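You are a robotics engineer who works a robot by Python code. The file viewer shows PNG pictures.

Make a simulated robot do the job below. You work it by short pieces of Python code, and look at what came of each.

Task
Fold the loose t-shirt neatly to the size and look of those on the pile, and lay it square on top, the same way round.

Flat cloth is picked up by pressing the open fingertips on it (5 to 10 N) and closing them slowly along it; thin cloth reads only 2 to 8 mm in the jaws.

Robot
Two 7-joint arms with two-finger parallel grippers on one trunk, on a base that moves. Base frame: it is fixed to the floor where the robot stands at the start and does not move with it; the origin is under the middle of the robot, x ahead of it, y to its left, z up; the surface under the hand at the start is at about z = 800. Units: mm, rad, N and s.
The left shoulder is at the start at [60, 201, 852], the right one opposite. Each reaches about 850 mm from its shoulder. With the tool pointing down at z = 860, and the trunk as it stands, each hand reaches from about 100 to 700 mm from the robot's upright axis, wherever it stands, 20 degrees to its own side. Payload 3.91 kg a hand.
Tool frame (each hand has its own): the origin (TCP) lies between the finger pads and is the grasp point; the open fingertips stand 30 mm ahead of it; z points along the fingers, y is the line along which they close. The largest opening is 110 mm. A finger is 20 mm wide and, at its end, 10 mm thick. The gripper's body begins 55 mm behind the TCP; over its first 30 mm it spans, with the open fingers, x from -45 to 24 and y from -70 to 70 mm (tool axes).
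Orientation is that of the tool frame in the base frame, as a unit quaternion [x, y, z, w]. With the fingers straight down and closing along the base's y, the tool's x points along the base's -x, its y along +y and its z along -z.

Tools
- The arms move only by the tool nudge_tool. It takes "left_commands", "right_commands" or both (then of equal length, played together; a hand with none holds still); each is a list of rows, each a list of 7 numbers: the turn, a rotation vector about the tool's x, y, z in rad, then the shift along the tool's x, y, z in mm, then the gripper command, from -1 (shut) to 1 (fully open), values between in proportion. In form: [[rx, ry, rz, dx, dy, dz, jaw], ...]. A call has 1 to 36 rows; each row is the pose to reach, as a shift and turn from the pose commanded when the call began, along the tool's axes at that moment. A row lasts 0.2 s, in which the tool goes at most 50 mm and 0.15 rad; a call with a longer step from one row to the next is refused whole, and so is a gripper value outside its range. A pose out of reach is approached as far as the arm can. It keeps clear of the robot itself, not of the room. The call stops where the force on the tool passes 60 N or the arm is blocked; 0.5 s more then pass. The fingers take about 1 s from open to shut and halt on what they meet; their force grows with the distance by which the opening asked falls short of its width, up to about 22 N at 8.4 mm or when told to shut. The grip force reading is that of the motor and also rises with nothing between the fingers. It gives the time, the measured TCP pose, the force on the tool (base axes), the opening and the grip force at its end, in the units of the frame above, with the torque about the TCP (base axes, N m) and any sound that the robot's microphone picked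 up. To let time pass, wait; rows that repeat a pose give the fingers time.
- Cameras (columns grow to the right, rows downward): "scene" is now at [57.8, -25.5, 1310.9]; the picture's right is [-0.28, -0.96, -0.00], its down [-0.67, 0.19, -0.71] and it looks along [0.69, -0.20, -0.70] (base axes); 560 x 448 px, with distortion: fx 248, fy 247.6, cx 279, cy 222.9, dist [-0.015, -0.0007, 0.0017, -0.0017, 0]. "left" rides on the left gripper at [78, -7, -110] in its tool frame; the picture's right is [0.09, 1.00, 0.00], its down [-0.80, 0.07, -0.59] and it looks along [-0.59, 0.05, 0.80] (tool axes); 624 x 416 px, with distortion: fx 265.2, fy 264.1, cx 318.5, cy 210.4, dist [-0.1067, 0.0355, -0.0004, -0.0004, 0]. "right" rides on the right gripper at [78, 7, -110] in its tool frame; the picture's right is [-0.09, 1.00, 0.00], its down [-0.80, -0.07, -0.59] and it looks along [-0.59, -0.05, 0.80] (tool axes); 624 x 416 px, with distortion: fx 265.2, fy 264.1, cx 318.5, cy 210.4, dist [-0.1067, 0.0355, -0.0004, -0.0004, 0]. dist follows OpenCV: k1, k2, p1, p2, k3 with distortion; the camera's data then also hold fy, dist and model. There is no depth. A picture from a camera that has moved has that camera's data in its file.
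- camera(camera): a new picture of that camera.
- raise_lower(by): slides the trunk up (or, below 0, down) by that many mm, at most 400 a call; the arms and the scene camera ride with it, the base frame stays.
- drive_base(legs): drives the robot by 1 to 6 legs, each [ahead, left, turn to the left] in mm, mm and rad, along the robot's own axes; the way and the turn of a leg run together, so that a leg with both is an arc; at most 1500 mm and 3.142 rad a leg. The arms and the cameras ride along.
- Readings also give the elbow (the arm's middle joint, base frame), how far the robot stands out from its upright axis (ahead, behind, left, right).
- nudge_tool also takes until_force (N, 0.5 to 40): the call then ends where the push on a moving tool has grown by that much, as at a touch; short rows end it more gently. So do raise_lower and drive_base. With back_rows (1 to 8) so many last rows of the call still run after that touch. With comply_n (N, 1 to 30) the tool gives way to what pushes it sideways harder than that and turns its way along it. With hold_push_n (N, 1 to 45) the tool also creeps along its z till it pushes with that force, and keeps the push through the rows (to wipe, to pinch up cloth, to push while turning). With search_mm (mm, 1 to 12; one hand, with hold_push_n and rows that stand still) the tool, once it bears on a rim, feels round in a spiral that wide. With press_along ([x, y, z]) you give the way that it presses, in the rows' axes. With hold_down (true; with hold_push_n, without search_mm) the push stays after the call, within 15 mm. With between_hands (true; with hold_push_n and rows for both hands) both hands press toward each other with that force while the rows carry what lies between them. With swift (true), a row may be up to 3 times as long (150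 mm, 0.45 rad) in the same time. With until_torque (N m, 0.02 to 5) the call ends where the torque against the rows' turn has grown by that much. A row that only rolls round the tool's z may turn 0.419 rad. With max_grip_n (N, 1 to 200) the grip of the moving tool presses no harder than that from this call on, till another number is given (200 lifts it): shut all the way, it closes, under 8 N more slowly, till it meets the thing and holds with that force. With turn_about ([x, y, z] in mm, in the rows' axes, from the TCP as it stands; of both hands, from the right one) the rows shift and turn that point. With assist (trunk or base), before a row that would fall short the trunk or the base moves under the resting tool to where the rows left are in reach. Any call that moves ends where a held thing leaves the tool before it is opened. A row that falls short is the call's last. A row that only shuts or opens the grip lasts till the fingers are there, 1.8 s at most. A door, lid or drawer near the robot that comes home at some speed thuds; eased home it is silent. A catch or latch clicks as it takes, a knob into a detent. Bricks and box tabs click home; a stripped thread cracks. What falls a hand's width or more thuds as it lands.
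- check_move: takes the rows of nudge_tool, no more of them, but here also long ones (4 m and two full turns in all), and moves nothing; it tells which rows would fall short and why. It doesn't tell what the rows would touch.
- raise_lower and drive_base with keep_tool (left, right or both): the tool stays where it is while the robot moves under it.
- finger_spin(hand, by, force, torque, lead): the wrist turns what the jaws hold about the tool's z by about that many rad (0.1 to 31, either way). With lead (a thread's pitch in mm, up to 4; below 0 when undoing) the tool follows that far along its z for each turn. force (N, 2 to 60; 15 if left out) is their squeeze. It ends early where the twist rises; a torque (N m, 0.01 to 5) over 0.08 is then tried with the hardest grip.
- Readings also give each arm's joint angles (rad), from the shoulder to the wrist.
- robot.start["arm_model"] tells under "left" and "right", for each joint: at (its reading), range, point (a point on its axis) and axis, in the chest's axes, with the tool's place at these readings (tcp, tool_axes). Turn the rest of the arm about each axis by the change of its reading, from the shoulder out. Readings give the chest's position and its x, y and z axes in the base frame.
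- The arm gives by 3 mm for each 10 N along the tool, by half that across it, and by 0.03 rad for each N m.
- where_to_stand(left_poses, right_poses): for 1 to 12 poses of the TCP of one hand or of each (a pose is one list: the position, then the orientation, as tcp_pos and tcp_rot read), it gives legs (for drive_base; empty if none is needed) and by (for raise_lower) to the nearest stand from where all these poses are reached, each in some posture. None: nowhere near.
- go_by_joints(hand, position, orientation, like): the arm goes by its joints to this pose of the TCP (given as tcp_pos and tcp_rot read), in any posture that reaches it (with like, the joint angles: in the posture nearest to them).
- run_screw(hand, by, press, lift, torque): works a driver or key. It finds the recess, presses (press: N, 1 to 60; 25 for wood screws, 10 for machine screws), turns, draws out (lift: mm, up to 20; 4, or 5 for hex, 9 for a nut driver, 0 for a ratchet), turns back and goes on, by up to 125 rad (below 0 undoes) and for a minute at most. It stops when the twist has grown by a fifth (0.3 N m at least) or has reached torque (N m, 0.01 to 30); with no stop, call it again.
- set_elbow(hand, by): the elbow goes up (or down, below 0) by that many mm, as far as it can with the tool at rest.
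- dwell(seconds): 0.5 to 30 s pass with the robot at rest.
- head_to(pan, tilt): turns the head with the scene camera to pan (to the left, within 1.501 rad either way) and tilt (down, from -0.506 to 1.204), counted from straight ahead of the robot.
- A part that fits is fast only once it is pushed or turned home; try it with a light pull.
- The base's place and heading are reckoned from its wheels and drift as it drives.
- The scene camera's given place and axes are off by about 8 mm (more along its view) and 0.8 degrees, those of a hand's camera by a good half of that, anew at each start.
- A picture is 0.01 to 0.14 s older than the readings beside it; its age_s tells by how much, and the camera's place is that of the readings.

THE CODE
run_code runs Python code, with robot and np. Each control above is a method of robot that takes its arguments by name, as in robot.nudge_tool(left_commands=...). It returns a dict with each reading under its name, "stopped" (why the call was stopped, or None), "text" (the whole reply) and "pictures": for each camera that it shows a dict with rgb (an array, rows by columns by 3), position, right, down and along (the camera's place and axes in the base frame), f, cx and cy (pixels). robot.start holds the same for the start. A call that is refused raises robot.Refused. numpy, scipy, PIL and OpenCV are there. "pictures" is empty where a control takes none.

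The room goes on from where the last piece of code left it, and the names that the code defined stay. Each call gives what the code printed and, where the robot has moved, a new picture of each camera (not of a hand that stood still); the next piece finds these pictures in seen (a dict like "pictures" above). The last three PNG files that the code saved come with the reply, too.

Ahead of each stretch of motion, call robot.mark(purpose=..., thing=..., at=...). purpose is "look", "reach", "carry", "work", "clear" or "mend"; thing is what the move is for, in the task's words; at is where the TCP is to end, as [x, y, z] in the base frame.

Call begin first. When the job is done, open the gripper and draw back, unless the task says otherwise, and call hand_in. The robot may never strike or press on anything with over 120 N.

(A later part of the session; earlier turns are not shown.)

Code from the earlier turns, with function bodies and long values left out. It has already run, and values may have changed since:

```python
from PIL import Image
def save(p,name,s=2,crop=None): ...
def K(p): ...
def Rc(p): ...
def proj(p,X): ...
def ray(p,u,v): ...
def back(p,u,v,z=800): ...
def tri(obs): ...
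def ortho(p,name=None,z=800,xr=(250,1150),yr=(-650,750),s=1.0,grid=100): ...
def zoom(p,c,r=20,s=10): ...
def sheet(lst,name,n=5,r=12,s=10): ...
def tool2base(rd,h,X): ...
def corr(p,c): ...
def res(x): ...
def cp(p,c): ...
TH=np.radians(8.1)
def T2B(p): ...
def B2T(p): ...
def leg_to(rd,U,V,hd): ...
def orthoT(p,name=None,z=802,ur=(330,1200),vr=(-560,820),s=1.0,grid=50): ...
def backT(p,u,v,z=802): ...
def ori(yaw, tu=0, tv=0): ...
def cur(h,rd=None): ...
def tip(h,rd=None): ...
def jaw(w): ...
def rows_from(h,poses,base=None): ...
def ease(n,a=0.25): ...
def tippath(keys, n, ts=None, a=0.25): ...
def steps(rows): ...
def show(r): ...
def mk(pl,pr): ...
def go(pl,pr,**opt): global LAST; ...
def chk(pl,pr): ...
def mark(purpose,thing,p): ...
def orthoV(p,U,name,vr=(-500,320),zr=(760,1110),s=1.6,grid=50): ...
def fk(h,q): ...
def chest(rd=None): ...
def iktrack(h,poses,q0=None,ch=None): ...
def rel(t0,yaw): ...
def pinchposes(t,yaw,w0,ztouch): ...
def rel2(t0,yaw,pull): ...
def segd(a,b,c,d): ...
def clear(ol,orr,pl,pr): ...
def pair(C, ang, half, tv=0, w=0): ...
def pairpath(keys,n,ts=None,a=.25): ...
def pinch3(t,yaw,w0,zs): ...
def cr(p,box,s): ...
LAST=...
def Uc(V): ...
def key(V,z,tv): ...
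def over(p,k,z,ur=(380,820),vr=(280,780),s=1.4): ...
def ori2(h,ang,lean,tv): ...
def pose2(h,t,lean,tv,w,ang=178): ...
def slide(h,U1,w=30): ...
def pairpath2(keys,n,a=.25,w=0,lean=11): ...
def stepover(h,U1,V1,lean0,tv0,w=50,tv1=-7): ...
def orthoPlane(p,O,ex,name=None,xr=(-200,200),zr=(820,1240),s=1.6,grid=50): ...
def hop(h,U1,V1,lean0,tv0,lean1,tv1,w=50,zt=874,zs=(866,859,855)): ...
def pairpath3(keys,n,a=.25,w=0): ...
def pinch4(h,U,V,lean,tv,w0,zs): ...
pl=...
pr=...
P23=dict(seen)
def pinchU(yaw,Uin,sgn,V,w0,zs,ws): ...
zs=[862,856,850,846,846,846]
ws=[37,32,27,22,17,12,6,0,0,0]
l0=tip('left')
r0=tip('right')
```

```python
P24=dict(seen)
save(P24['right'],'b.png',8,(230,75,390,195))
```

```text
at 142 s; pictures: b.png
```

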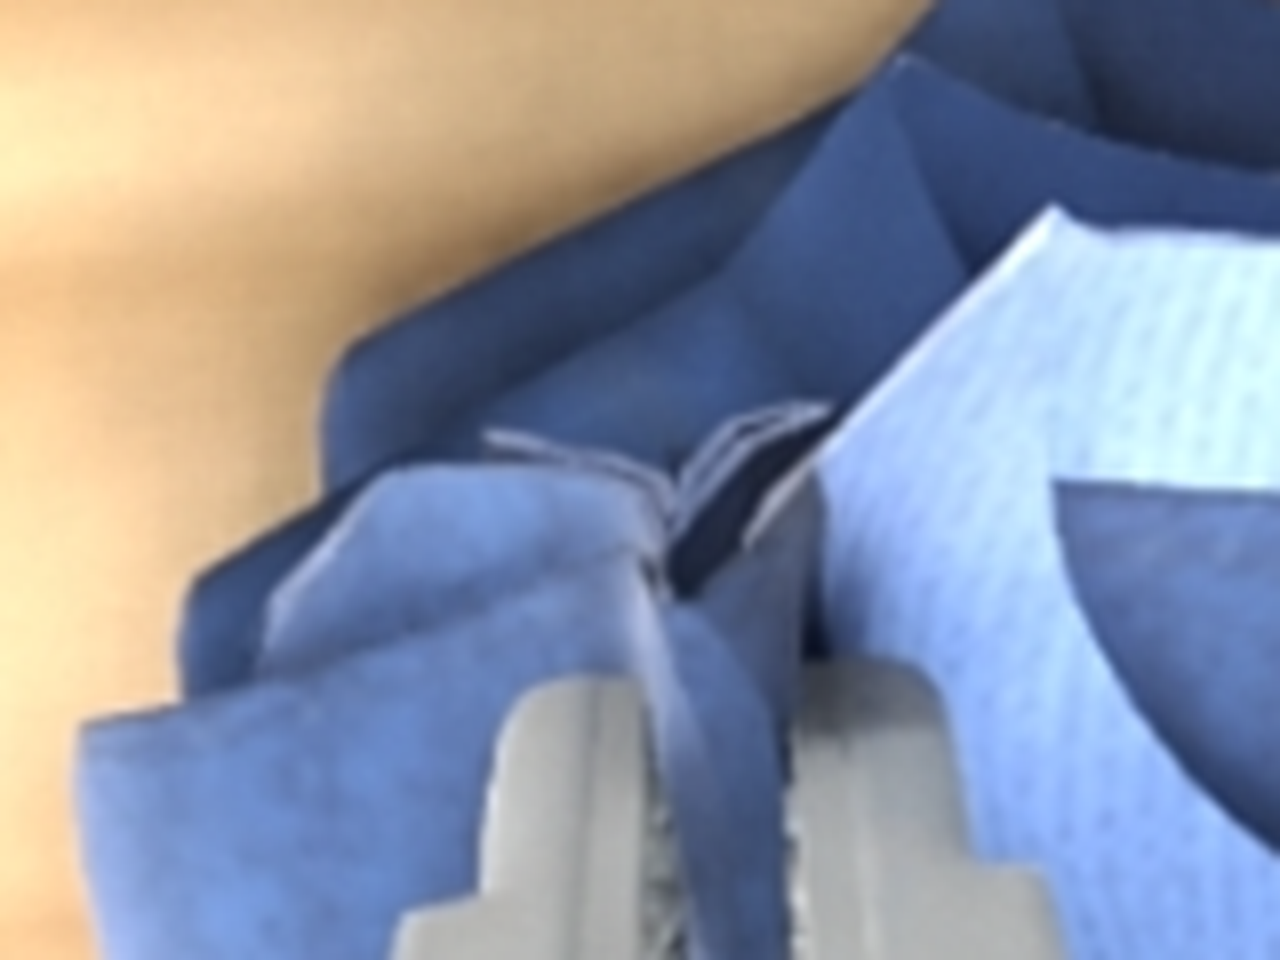

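```python
mark('mend','t-shirt far neck point, without the hem',[685,365,895])
l0=tip('left'); r0=tip('right')
def P_(t,yaw,w): R=ori(yaw); return (np.array(t,float)+[0,0,30],R,w)
pr=[P_(r0+d,90,w) for d,w in (([0,0,-6],0),([3,0,-9],14),([7,0,-9],26),([10,0,-6],36),([10,0,3],42),([8,-5,10],42),([4,-12,10],42),([0,-20,8],42),([-2,-25,2],42))]
pl=[P_(l0+[0,dv,dz],-90,0) for dv,dz in ((0,0),(0,-2),(0,-4),(-1,-6),(-5,-7),(-11,-8),(-17,-8),(-21,-8),(-22,-8))]
r=go(pl,pr)
```

```text
t 144.7 stopped: None
left tip [509.7 357.4 861.8] z-axis [ 0.   -0.01 -1.  ] x-axis [-0.    1.   -0.01] F [ 0.5  0.4 -0.2] w 4.5 gf 22.1 elbow [ 322.  540. 1273.] q [-0.829, 1.283, 0.403, 1.377, -0.705, 0.969, -0.794]
right tip [686.7 362.4 873.1] z-axis [-0.  0. -1.] x-axis [-0. -1. -0.] F [ 0.1  0.6 -0.2] w 42.1 gf 0.1 elbow [ 518.  293. 1364.] q [0.026, 0.583, -0.511, 1.85, -0.068, 0.616, -1.183]
at 145 s; pictures: scene, right, left
```

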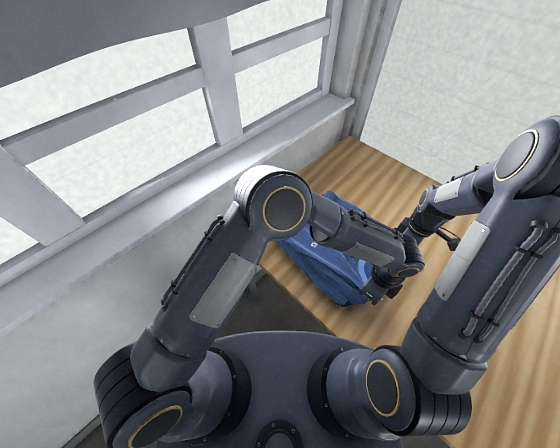

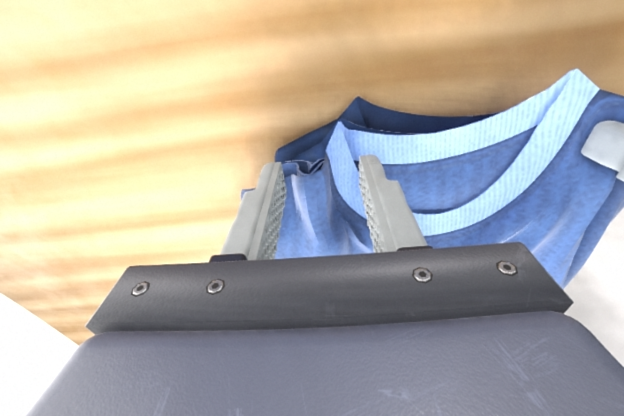

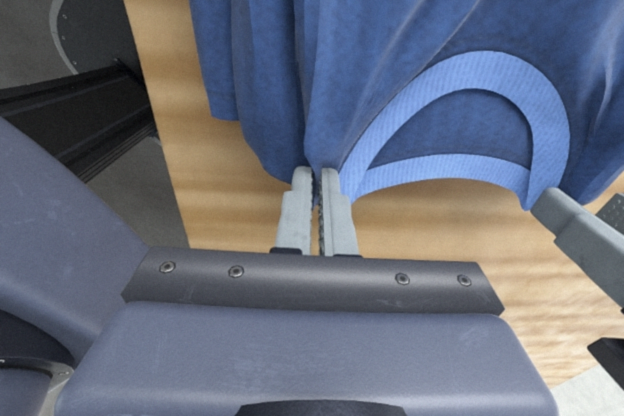

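```python
P25=dict(seen)
Image.fromarray(np.hstack([over(P25['right'],'right',846,(540,800),(300,460),3),cr(P25['right'],(220,25,415,220),4)])).save('a.png')
```

```text
at 145 s; pictures: a.png
```

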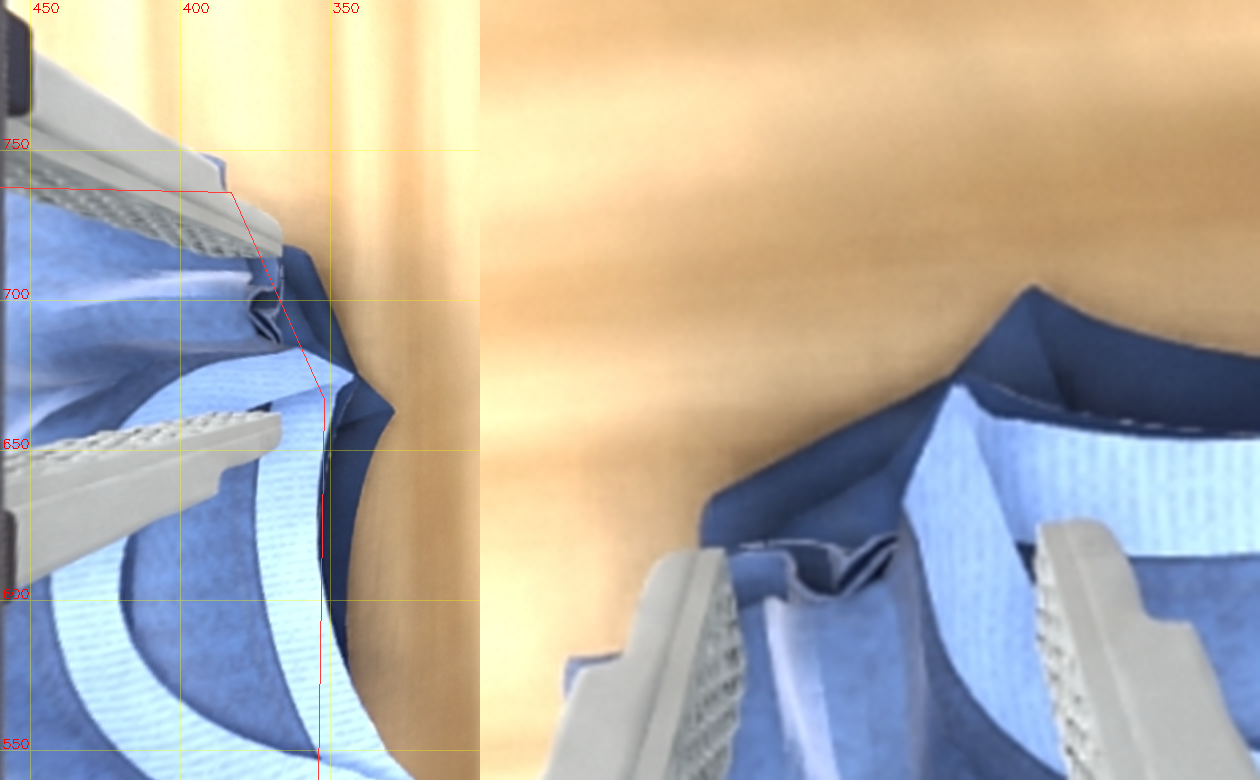

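```python
l0=tip('left')
zs=[866,858,851,846,844,844]; ws=[29,23,17,11,0,0,0]
pr=[P_([u,354,z],90,w) for u,z,w in zip((680,676,674,674,674,674),zs,(38,35,35,35,35,35))]+[P_([674-(35-max(w,4))*.3,354,844],90,w) for w in ws]
c=robot.check_move(**mk(None,pr)); print(c['text'])
if 'every row is in reach' in c['text']:
    r=go(None,pr,hold_push_n=5)
    l0=tip('left'); r0=tip('right')
    r=go(tippath([[*l0,-90,0,0,0],[514,335,866,-90,0,0,0]],5,a=.4),tippath([[*r0,90,0,0,0],[r0[0],318,866,90,0,0,0]],5,a=.4))
```

```text
every row is in reach
t 149.6 stopped: None
left tip [509.7 357.4 861.9] z-axis [ 0.   -0.01 -1.  ] x-axis [-0.    1.   -0.01] F [ 0.2  0.4 -0.2] w 4.5 gf 22.0 elbow [ 322.  540. 1273.] q [-0.829, 1.283, 0.403, 1.377, -0.705, 0.969, -0.794]
right tip [665.3 354.3 840.8] z-axis [ 0.  0. -1.] x-axis [-0. -1.  0.] F [1.2 1.2 3.9] w 2.9 gf 5.0 elbow [ 529.  300. 1354.] q [0.059, 0.628, -0.496, 1.937, -0.066, 0.48, -1.183]
t 151.2 stopped: None
left tip [514.3 334.6 865.9] z-axis [ 0.    0.01 -1.  ] x-axis [-0.    1.    0.01] F [ 0.3  0.  -0.1] w 4.5 gf 21.9 elbow [ 326.  520. 1268.] q [-0.881, 1.314, 0.41, 1.309, -0.693, 1.012, -0.777]
right tip [664.1 317.7 864.5] z-axis [-0. -0. -1.] x-axis [-0. -1.  0.] F [ 0.3  0.6 -0.4] w 2.9 gf 4.9 elbow [ 514.  269. 1371.] q [0.099, 0.517, -0.522, 1.981, -0.103, 0.522, -1.244]
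at 151 s; pictures: scene, right, left
```

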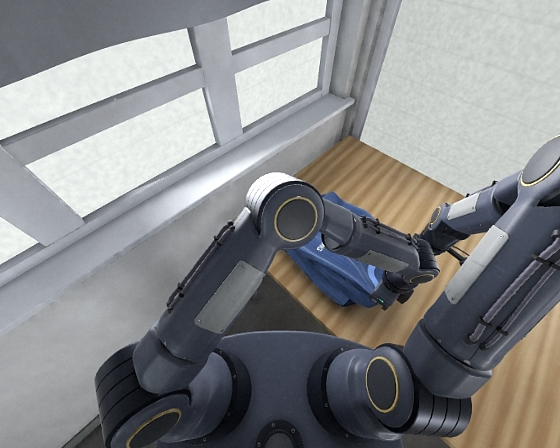

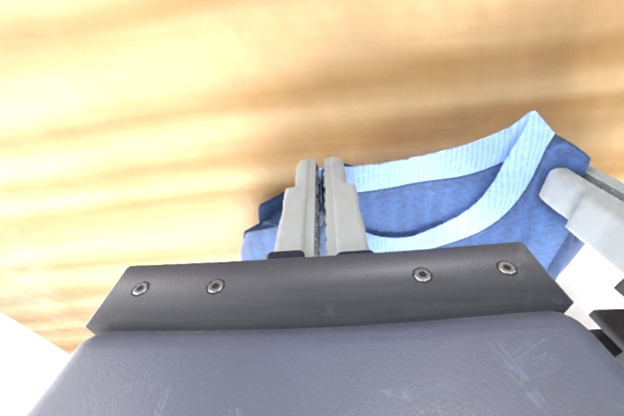

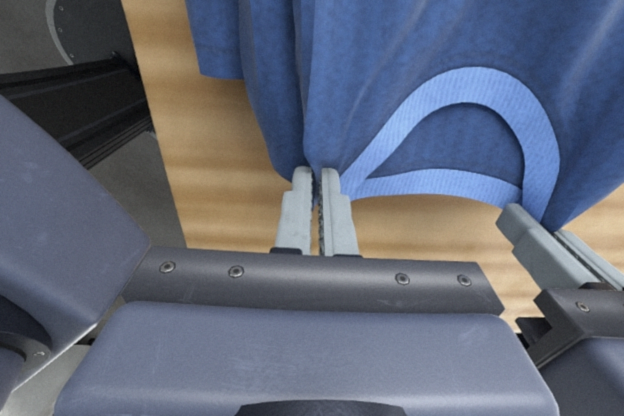

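```python
mark('mend','t-shirt, draw it off the pile into a strip',[516,-310,862])
l0=tip('left'); r0=tip('right')
pl=tippath([[*l0,-90,0,0,0],[516,275,855,-90,0,0,0],[517,205,834,-90,0,0,0]],10,a=.3)
pr=tippath([[*r0,90,0,0,0],[668,250,855,90,0,0,0],[669,178,834,90,0,0,0]],10,a=.3)
c=robot.check_move(**mk(pl,pr)); print(c['text'])
if 'every row is in reach' in c['text']: r=go(pl,pr)
```

```text
every row is in reach
t 154.0 stopped: None
left tip [516.7 204.9 834.5] z-axis [-0.   -0.01 -1.  ] x-axis [-0.    1.   -0.01] F [ 0.2 -0.2 -0.1] w 4.5 gf 22.7 elbow [ 335.  420. 1211.] q [-1.129, 1.555, 0.449, 0.955, -0.639, 1.1, -0.702]
right tip [670.2 178.  834.1] z-axis [ 0.01 -0.   -1.  ] x-axis [ 0.01 -1.    0.  ] F [-0.1  0.8 -0.3] w 2.9 gf 4.8 elbow [ 535.  192. 1354.] q [0.6, 0.473, -0.401, 1.983, -0.063, 0.422, -1.681]
at 154 s; pictures: scene, right, left
```

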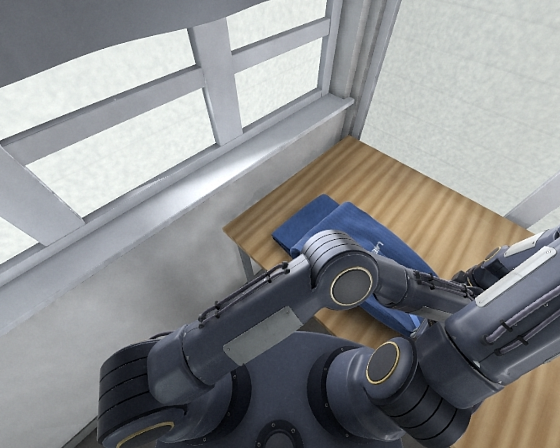

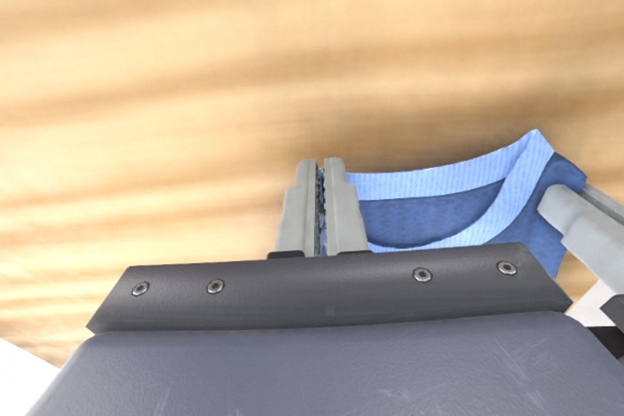

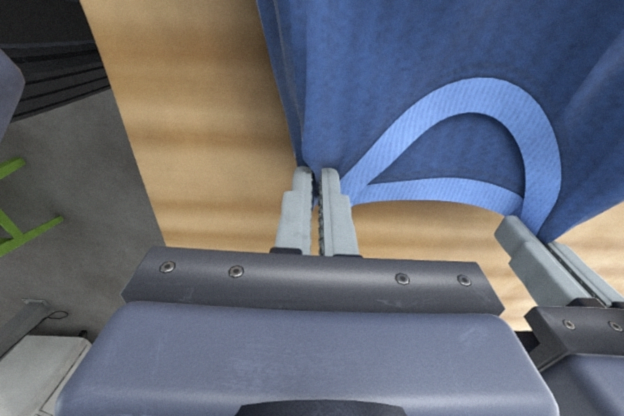

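```python
x_,y_,h_=LAST['robot x, y, heading']; b0=B2T([x_,y_,0]); print(b0)
lg=leg_to(LAST,b0[0],b0[1]-530,h_+TH); lg[2]=0.0; print(lg)
r=robot.drive_base(legs=[lg],until_force=8); LAST=r; show(r); print(r['robot x, y, heading'],r['stands out'])
```

```text
[128.502 335.554   0.   ]
[-372.1240690996477, -377.3906162011989, 0.0]
t 168.1 stopped: None
left tip [ 514.9 -317.8  834.4] z-axis [-0.   -0.01 -1.  ] x-axis [ 0.    1.   -0.01] F [ 0.2  0.1 -0.2] w 4.5 gf 21.8 elbow [ 334. -102. 1211.] q [-1.129, 1.555, 0.449, 0.956, -0.639, 1.1, -0.702]
right tip [ 668.2 -345.3  834.1] z-axis [ 0.01 -0.   -1.  ] x-axis [ 0. -1.  0.] F [ 0.1  0.5 -0.1] w 2.9 gf 5.2 elbow [ 533. -330. 1354.] q [0.599, 0.473, -0.401, 1.983, -0.065, 0.422, -1.679]
[99.6, -200.1, 0.635] [330.0, 290.0, 290.0, 570.0]
at 168 s; pictures: scene, right, left
```

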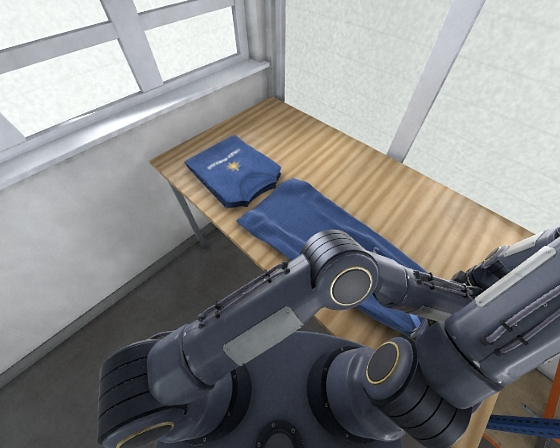

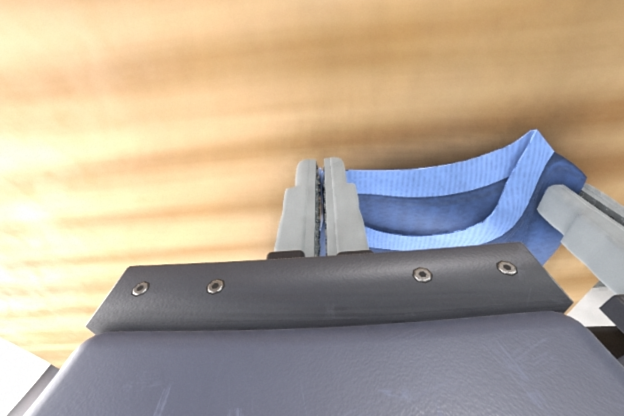

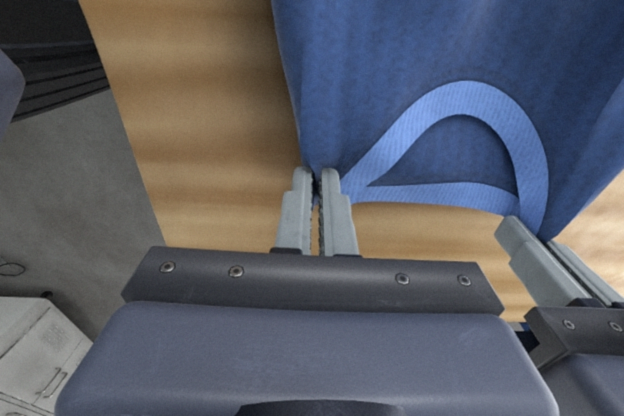

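```python
P26=dict(seen)
_=orthoT(cp(P26['scene'],'scene'),'a.png',810,(370,850),(-420,760),1.2)
save(P26['scene'],'b.png',5,(220,165,440,340))
```

```text
at 168 s; pictures: a.png, b.png
```

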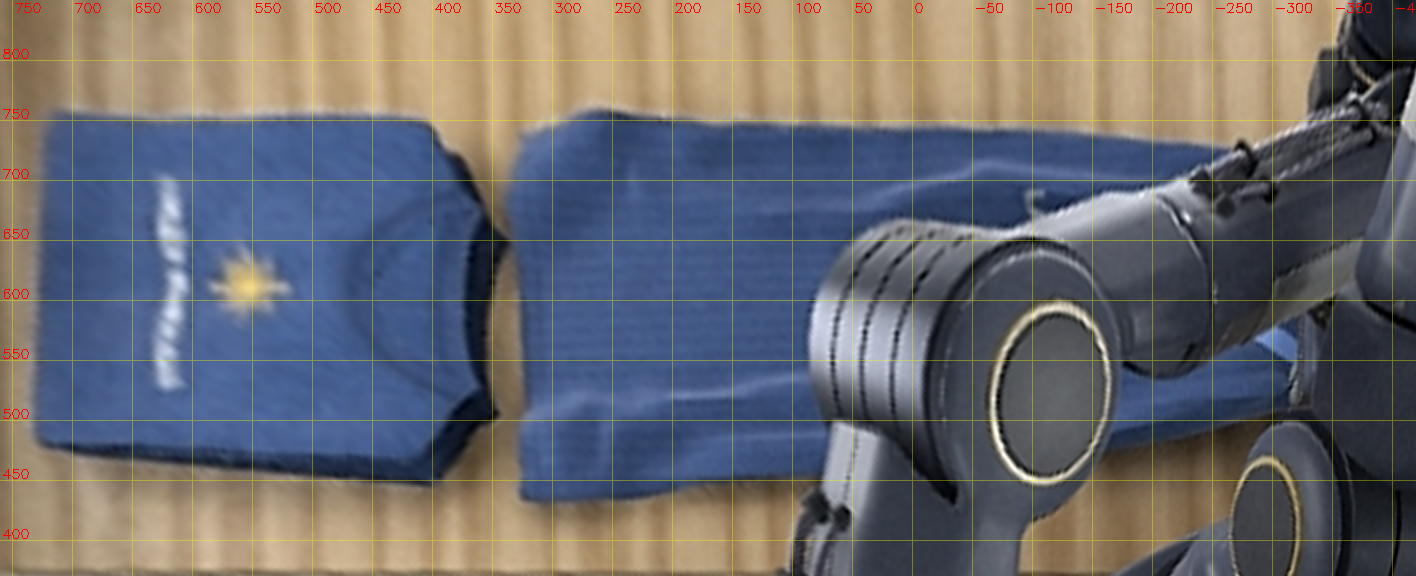

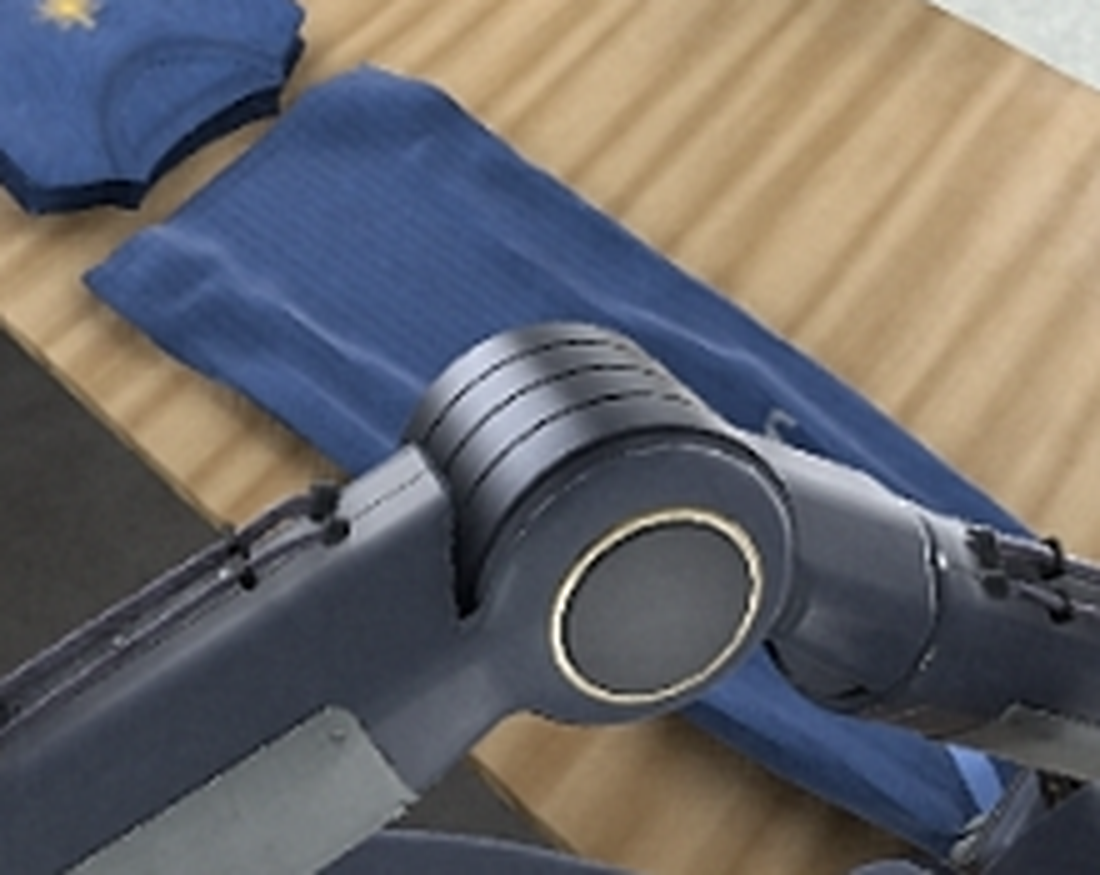

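```python
mark('mend','t-shirt collar, set it down on the table',[470,290,1060])
l0=tip('left'); r0=tip('right')
seq=[(-7,0),(-15,0),(-21,0),(-21,14),(-20,26),(-16,34),(-4,40),(18,46)]
pl=[P_(l0+[-1*(w>0)*w*.2,0,dz],-90,w) for dz,w in seq]; pr=[P_(r0+[(w>0)*w*.2,0,dz],90,w) for dz,w in seq]
la=l0+[-9,0,18]; ra=r0+[9,0,18]
pl+=tippath([[*la,-90,0,0,46],[500,-270,930,-90,0,0,50],[480,0,1020,-90,0,0,52],[470,290,1030,-90,0,0,52]],20)
pr+=tippath([[*ra,90,0,0,46],[670,-348,930,90,0,0,50],[560,-345,1030,90,0,0,52]],20)
print([steps(v) for v in mk(pl,pr).values()])
c=robot.check_move(**mk(pl,pr)); print(c['text'])
if 'every row is in reach' in c['text']:
    r=go(pl,pr)
    lg=leg_to(LAST,130,-10,0); print(lg)
    r=robot.drive_base(legs=[lg],keep_tool='both'); LAST=r; show(r); print(r['robot x, y, heading'],r['stands out'],chest()[0])
```

```text
[(np.float64(45.7), 0.007), (np.float64(22.0), 0.01)]
every row is in reach
t 175.0 stopped: None
left tip [ 469.2  289.5 1031.1] z-axis [ 0.  0. -1.] x-axis [0. 1. 0.] F [ 0.  -0.2 -0.1] w 50.5 gf 0.1 elbow [ 168.  221. 1319.] q [-0.066, 0.841, 0.424, 1.133, -0.646, 1.403, -1.794]
right tip [ 560.5 -344.8 1029.8] z-axis [-0.  0. -1.] x-axis [ 0. -1. -0.] F [0.2 0.2 0.2] w 51.9 gf 0.1 elbow [ 293. -407. 1417.] q [0.393, -0.318, -0.328, 2.178, -0.414, 1.066, -1.349]
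[70.58341089197907, 163.89604903986924, -0.7763716694115407]
t 181.7 stopped: None
left tip [ 468.4  285.2 1031. ] z-axis [-0.  0. -1.] x-axis [0. 1. 0.] F [ 0.  -0.2 -0.2] w 50.5 gf 0.0 elbow [ 195.  304. 1419.] q [0.365, 0.009, 0.237, 2.059, -0.405, 1.061, -1.503]
right tip [ 559.6 -349.  1029.7] z-axis [ 0.01  0.   -1.  ] x-axis [-0. -1. -0.] F [0.4 0.6 0.2] w 51.9 gf 0.0 elbow [ 278. -337. 1405.] q [0.112, 0.26, -0.087, 1.731, -0.36, 1.101, -1.611]
[128.2, -35.8, -0.141] [480.0, 290.0, 400.0, 440.0] [ 133.098  -14.693 1101.2  ]
at 182 s; pictures: scene, right, left
```

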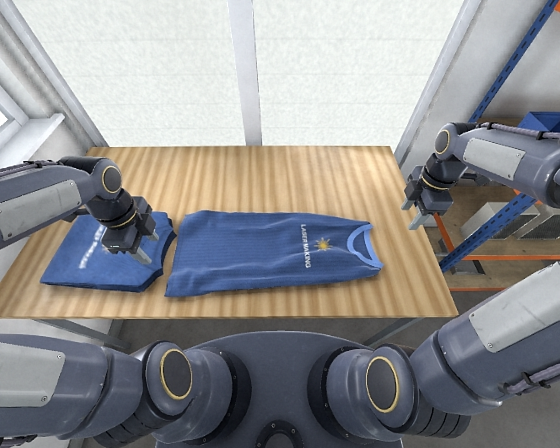

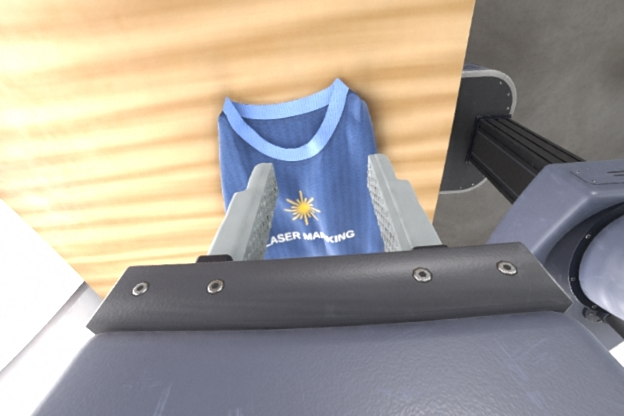

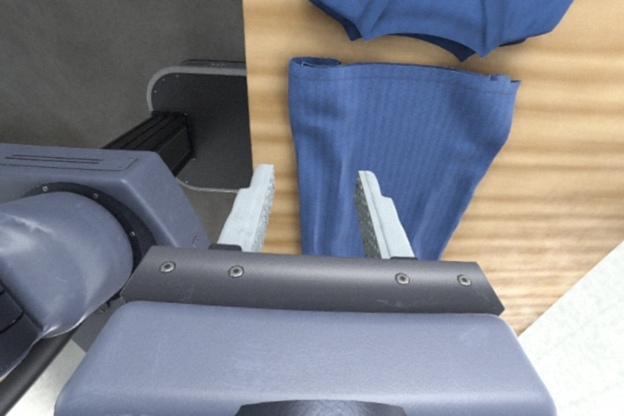

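```python
P27=dict(seen)
_=orthoT(cp(P27['scene'],'scene'),'a.png',810,(370,850),(-430,420),1.6)
Image.fromarray(np.hstack([orthoT(cp(P27['left'],'left'),None,810,(390,810),(80,400),2),orthoT(cp(P27['right'],'right'),None,810,(390,810),(-420,-100),2)])).save('b.png')
```

```text
at 182 s; pictures: a.png, b.png
```

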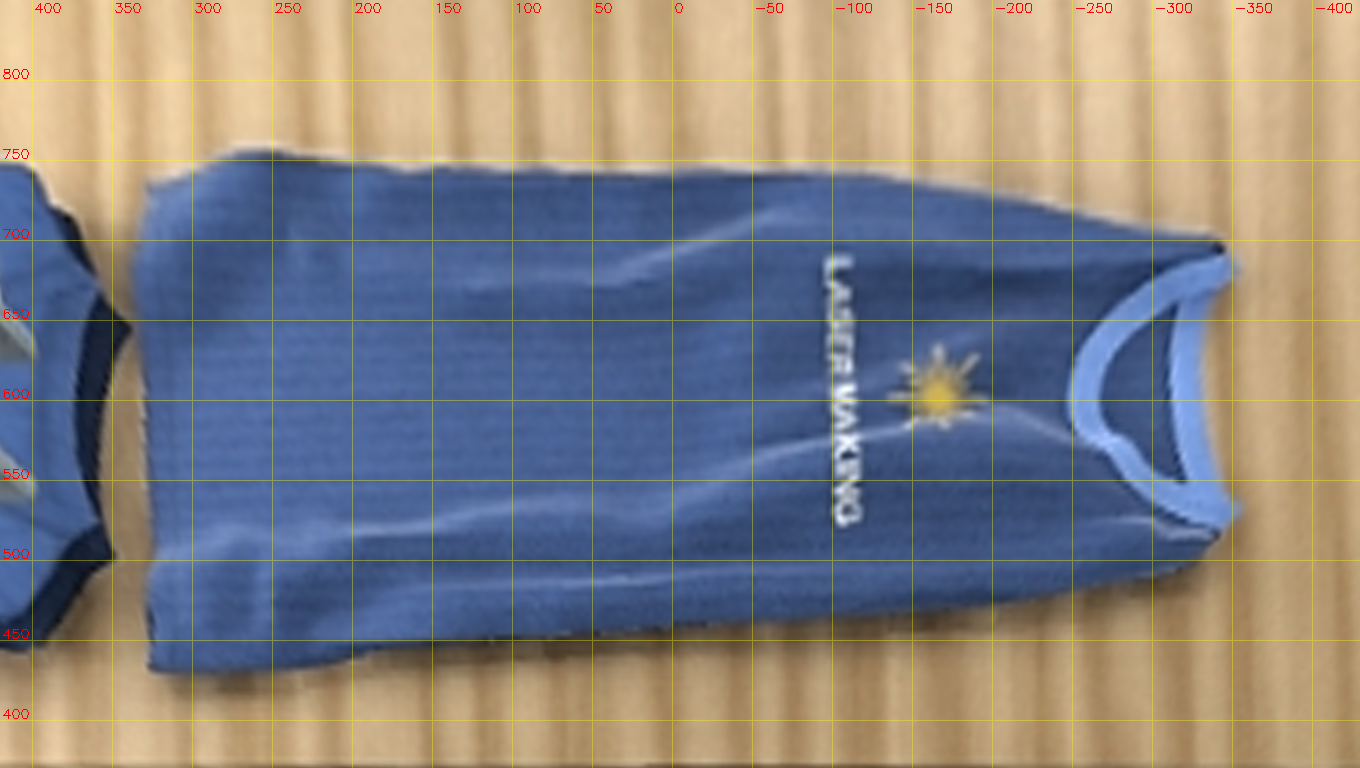

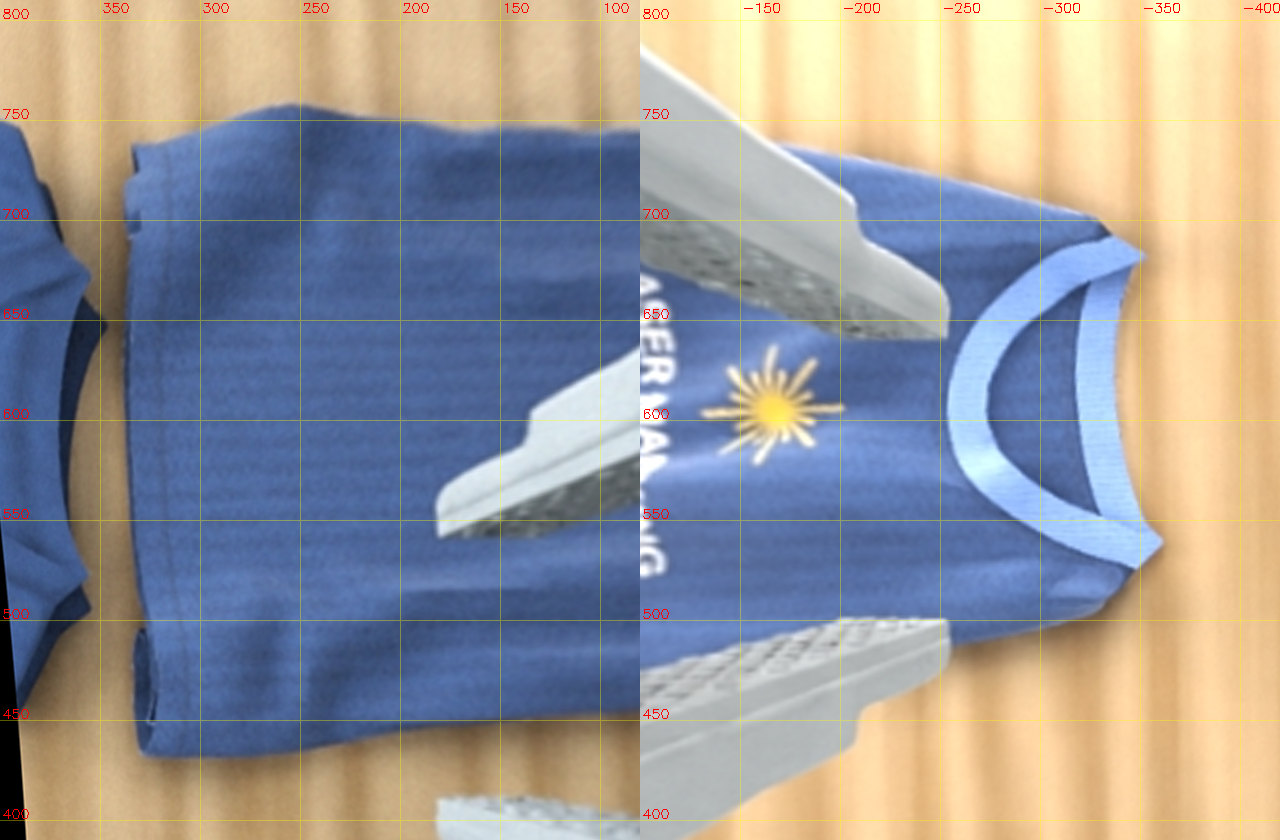

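```python
import inspect, time
names=[k for k,v in globals().items() if callable(v) and not k.startswith('_')]
P28={}
for c in ['scene','left','right']:
    r=robot.camera(camera=c); P28[c]=r['pictures'][c]
p=cp(P28['scene'],'scene')
save(P28['scene'],'s.png',2)
orthoT(p,'o.png',z=806,ur=(330,900),vr=(-560,760),s=1.1,grid=50)
import dis
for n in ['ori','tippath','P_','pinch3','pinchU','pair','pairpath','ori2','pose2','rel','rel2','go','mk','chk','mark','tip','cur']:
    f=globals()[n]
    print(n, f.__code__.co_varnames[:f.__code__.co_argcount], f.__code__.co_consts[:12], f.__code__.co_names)
```

```text
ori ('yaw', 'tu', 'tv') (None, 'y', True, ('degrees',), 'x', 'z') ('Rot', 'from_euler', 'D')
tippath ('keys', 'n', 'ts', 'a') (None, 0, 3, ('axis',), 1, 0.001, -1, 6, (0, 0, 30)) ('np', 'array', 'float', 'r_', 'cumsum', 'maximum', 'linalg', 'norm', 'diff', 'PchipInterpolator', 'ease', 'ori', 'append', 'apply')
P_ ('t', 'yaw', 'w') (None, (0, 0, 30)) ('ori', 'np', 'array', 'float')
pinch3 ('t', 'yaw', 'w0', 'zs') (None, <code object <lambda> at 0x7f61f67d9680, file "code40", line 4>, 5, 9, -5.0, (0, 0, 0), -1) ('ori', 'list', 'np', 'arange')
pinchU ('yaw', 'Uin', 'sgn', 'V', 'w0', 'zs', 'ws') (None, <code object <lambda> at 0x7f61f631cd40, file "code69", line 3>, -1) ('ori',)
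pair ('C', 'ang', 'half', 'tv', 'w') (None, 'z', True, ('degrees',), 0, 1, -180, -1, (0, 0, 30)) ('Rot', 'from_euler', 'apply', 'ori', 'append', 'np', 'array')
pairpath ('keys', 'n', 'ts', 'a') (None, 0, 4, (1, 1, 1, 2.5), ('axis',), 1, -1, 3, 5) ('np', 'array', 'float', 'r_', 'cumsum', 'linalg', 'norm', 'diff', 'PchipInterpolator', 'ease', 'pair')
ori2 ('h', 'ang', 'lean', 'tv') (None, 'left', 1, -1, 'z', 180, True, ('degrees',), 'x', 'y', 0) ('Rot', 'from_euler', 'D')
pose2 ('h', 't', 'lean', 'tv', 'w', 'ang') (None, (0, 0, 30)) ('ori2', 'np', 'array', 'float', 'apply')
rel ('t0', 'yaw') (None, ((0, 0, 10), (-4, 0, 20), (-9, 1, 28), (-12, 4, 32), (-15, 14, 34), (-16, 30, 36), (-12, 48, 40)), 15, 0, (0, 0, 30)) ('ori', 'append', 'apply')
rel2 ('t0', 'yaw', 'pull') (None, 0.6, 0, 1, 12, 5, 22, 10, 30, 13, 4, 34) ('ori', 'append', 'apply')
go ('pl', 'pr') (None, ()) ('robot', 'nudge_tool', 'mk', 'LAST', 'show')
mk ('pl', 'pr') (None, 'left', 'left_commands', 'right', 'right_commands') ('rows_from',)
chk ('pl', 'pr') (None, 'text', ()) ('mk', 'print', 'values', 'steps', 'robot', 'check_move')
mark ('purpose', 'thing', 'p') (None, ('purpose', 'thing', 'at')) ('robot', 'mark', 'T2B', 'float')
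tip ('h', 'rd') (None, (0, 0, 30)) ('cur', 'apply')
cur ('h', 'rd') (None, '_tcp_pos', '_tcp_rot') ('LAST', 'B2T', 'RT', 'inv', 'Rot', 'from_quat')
at 182 s; pictures: s.png, o.png
```

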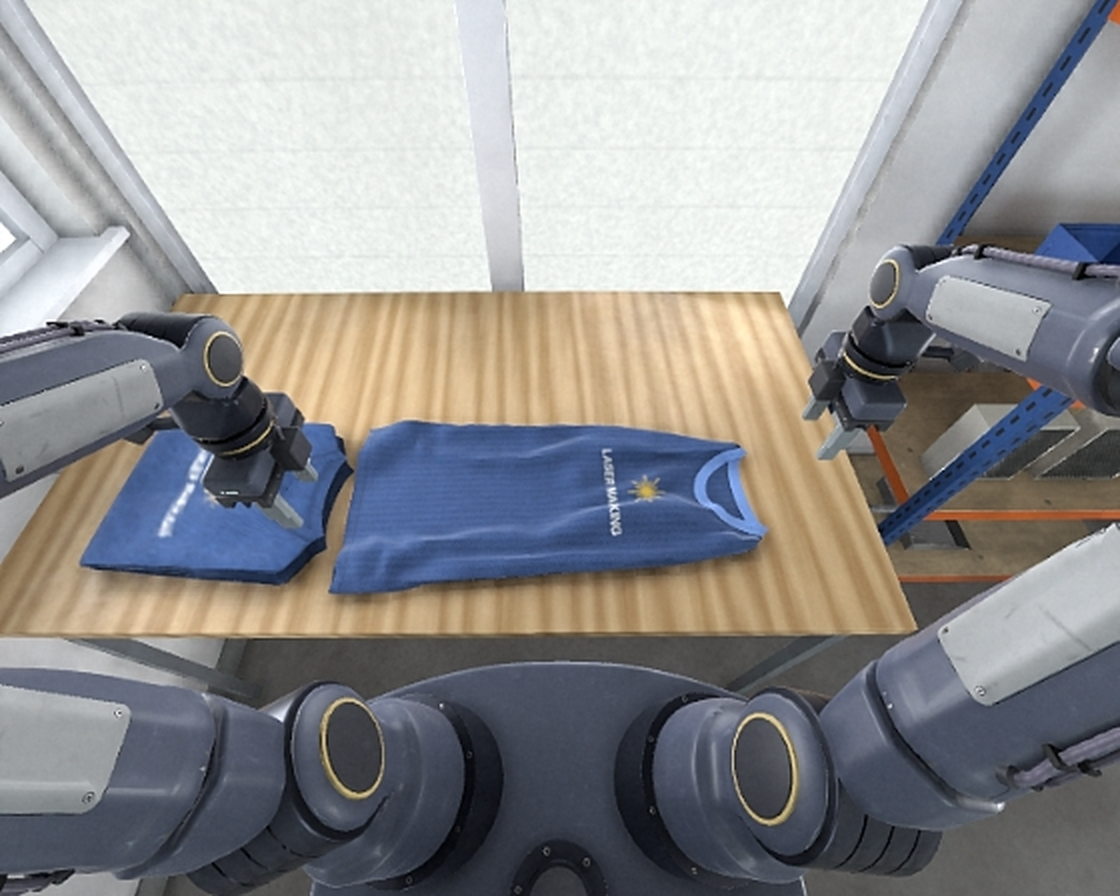

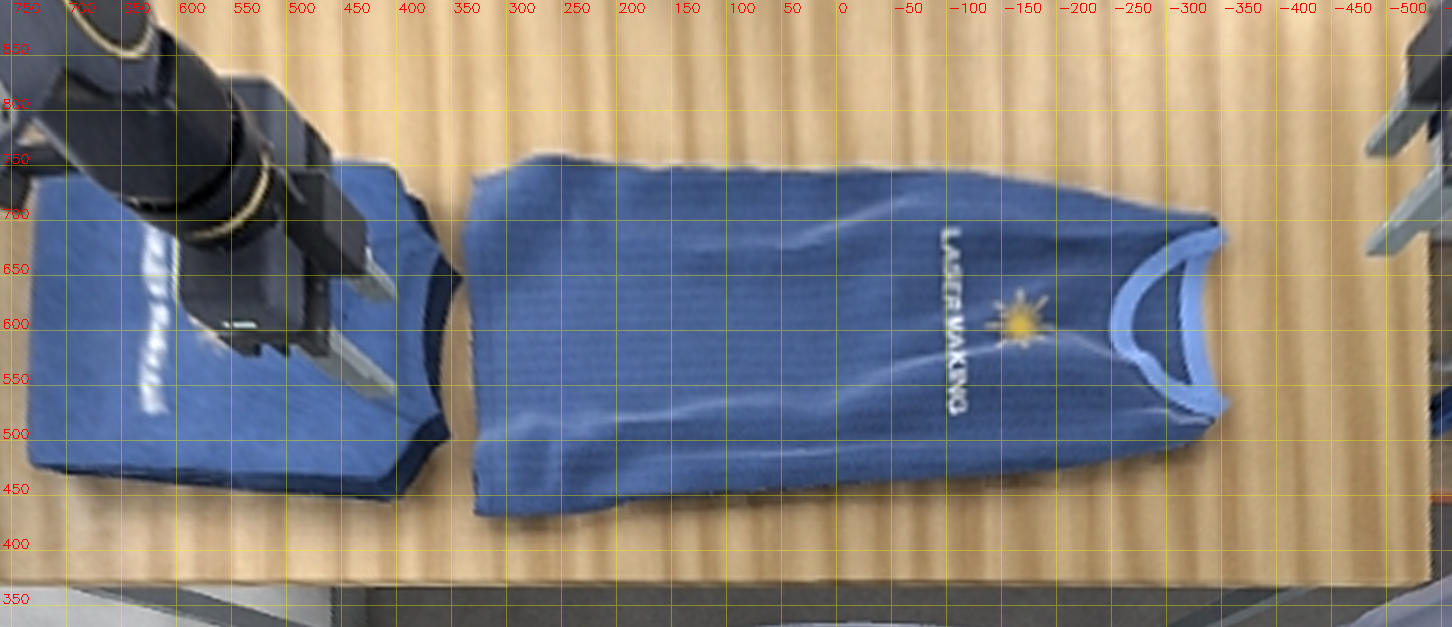

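```python
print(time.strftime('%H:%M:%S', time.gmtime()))
np.set_printoptions(precision=1,suppress=True,linewidth=160)
for a in [(-90,0,0),(90,0,0),(90,20,0),(90,0,20)]:
    print(a, np.round(ori(*a).as_matrix().T,2).tolist())
def pp(L):
    for q in L:
        print(np.round(q[0],1), 'tip',np.round(q[0]+q[1].apply([0,0,30]),1), np.round(q[1].apply([0,0,1]),2), q[2])
pp(pinch3((690,300,812),-90,55,803))
print()
pp([P_((690,300,812),-90,55)])
print()
pp(rel2((700,300,811),-90,10))
print()
print(cur('left')[0],cur('right')[0])
import dis
dis.dis(pinch3)
save(P28['left'],'l.png',2); save(P28['right'],'r.png',2)
```

```text
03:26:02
(-90, 0, 0) [[-0.0, 1.0, 0.0], [1.0, 0.0, 0.0], [0.0, 0.0, -1.0]]
(90, 0, 0) [[-0.0, -1.0, -0.0], [-1.0, 0.0, 0.0], [0.0, 0.0, -1.0]]
(90, 20, 0) [[-0.0, -1.0, -0.0], [-0.94, 0.0, -0.34], [0.34, -0.0, -0.94]]
(90, 0, 20) [[-0.0, -0.94, -0.34], [-1.0, 0.0, 0.0], [0.0, 0.34, -0.94]]
Traceback (most recent call last):
  File "code81", line 8, in <module>
    pp(pinch3((690,300,812),-90,55,803))
       ~~~~~~^^^^^^^^^^^^^^^^^^^^^^^^^^
  File "code40", line 6, in pinch3
    return [(P(z),R,w0) for z in zs]+[(P(zs[-1]),R,w) for w in ws]
                                 ^^
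TypeError: 'int' object is not iterable
at 182 s; pictures: none, as the robot has not moved
```

```python
pp(pinch3((690,300),-90,55,[808,803]))
print()
pp([P_((690,300,812),-90,55)])
print()
pp(rel2((700,300,811),-90,10))
print()
print(cur('left')[0],cur('right')[0])
save(P28['left'],'l.png',2); save(P28['right'],'r.png',2)
orthoT(cp(P28['scene'],'scene'),'o.png',z=806,ur=(400,800),vr=(100,400),s=3,grid=50)
```

```text
[690. 300. 838.] tip [690. 300. 808.] [ 0.  0. -1.] 55
[690. 300. 833.] tip [690. 300. 803.] [ 0.  0. -1.] 55
[690. 300. 833.] tip [690. 300. 803.] [ 0.  0. -1.] 50.0
[690. 300. 833.] tip [690. 300. 803.] [ 0.  0. -1.] 45.0
[690. 300. 833.] tip [690. 300. 803.] [ 0.  0. -1.] 40.0
[690. 300. 833.] tip [690. 300. 803.] [ 0.  0. -1.] 35.0
[690. 300. 833.] tip [690. 300. 803.] [ 0.  0. -1.] 30.0
[690. 300. 833.] tip [690. 300. 803.] [ 0.  0. -1.] 25.0
[690. 300. 833.] tip [690. 300. 803.] [ 0.  0. -1.] 20.0
[690. 300. 833.] tip [690. 300. 803.] [ 0.  0. -1.] 15.0
[690. 300. 833.] tip [690. 300. 803.] [ 0.  0. -1.] 10.0
[690. 300. 833.] tip [690. 300. 803.] [ 0.  0. -1.] 0
[690. 300. 833.] tip [690. 300. 803.] [ 0.  0. -1.] 0
[690. 300. 833.] tip [690. 300. 803.] [ 0.  0. -1.] 0

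[690. 300. 842.] tip [690. 300. 812.] [ 0.  0. -1.] 55

Traceback (most recent call last):
  File "code82", line 5, in <module>
    pp(rel2((700,300,811),-90,10))
       ~~~~^^^^^^^^^^^^^^^^^^^^^^
  File "code33", line 8, in rel2
    R=ori(yaw,-12,0); out.append((t0+[du,0,dz]-R.apply([0,0,30]),R,w))
                                  ~~^~~~~~~~~~
TypeError: can only concatenate tuple (not "list") to tuple
at 182 s; pictures: none, as the robot has not moved
```

```python
pp(rel2(np.array([700.,300,811]),-90,10))
print(cur('left')[0],cur('right')[0])
save(P28['left'],'l.png',2); save(P28['right'],'r.png',2)
orthoT(cp(P28['scene'],'scene'),'o.png',z=806,ur=(400,800),vr=(100,400),s=3,grid=50)
```

```text
[712.2 300.  840.3] tip [706. 300. 811.] [-0.2  0.  -1. ] 0
[716.2 300.  840.3] tip [710. 300. 811.] [-0.2  0.  -1. ] 0
[717.2 300.  840.3] tip [711. 300. 811.] [-0.2  0.  -1. ] 12
[721.2 300.  840.3] tip [715. 300. 811.] [-0.2  0.  -1. ] 22
[726.2 300.  841.3] tip [720. 300. 812.] [-0.2  0.  -1. ] 30
[729.2 300.  844.3] tip [723. 300. 815.] [-0.2  0.  -1. ] 34
[732.2 300.  854.3] tip [726. 300. 825.] [-0.2  0.  -1. ] 36
[733.2 300.  872.3] tip [727. 300. 843.] [-0.2  0.  -1. ] 40
[730.2 300.  892.3] tip [724. 300. 863.] [-0.2  0.  -1. ] 44
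[ 468.4  285.1 1061. ] [ 559.5 -349.1 1059.7]
at 182 s; pictures: l.png, r.png, o.png
```

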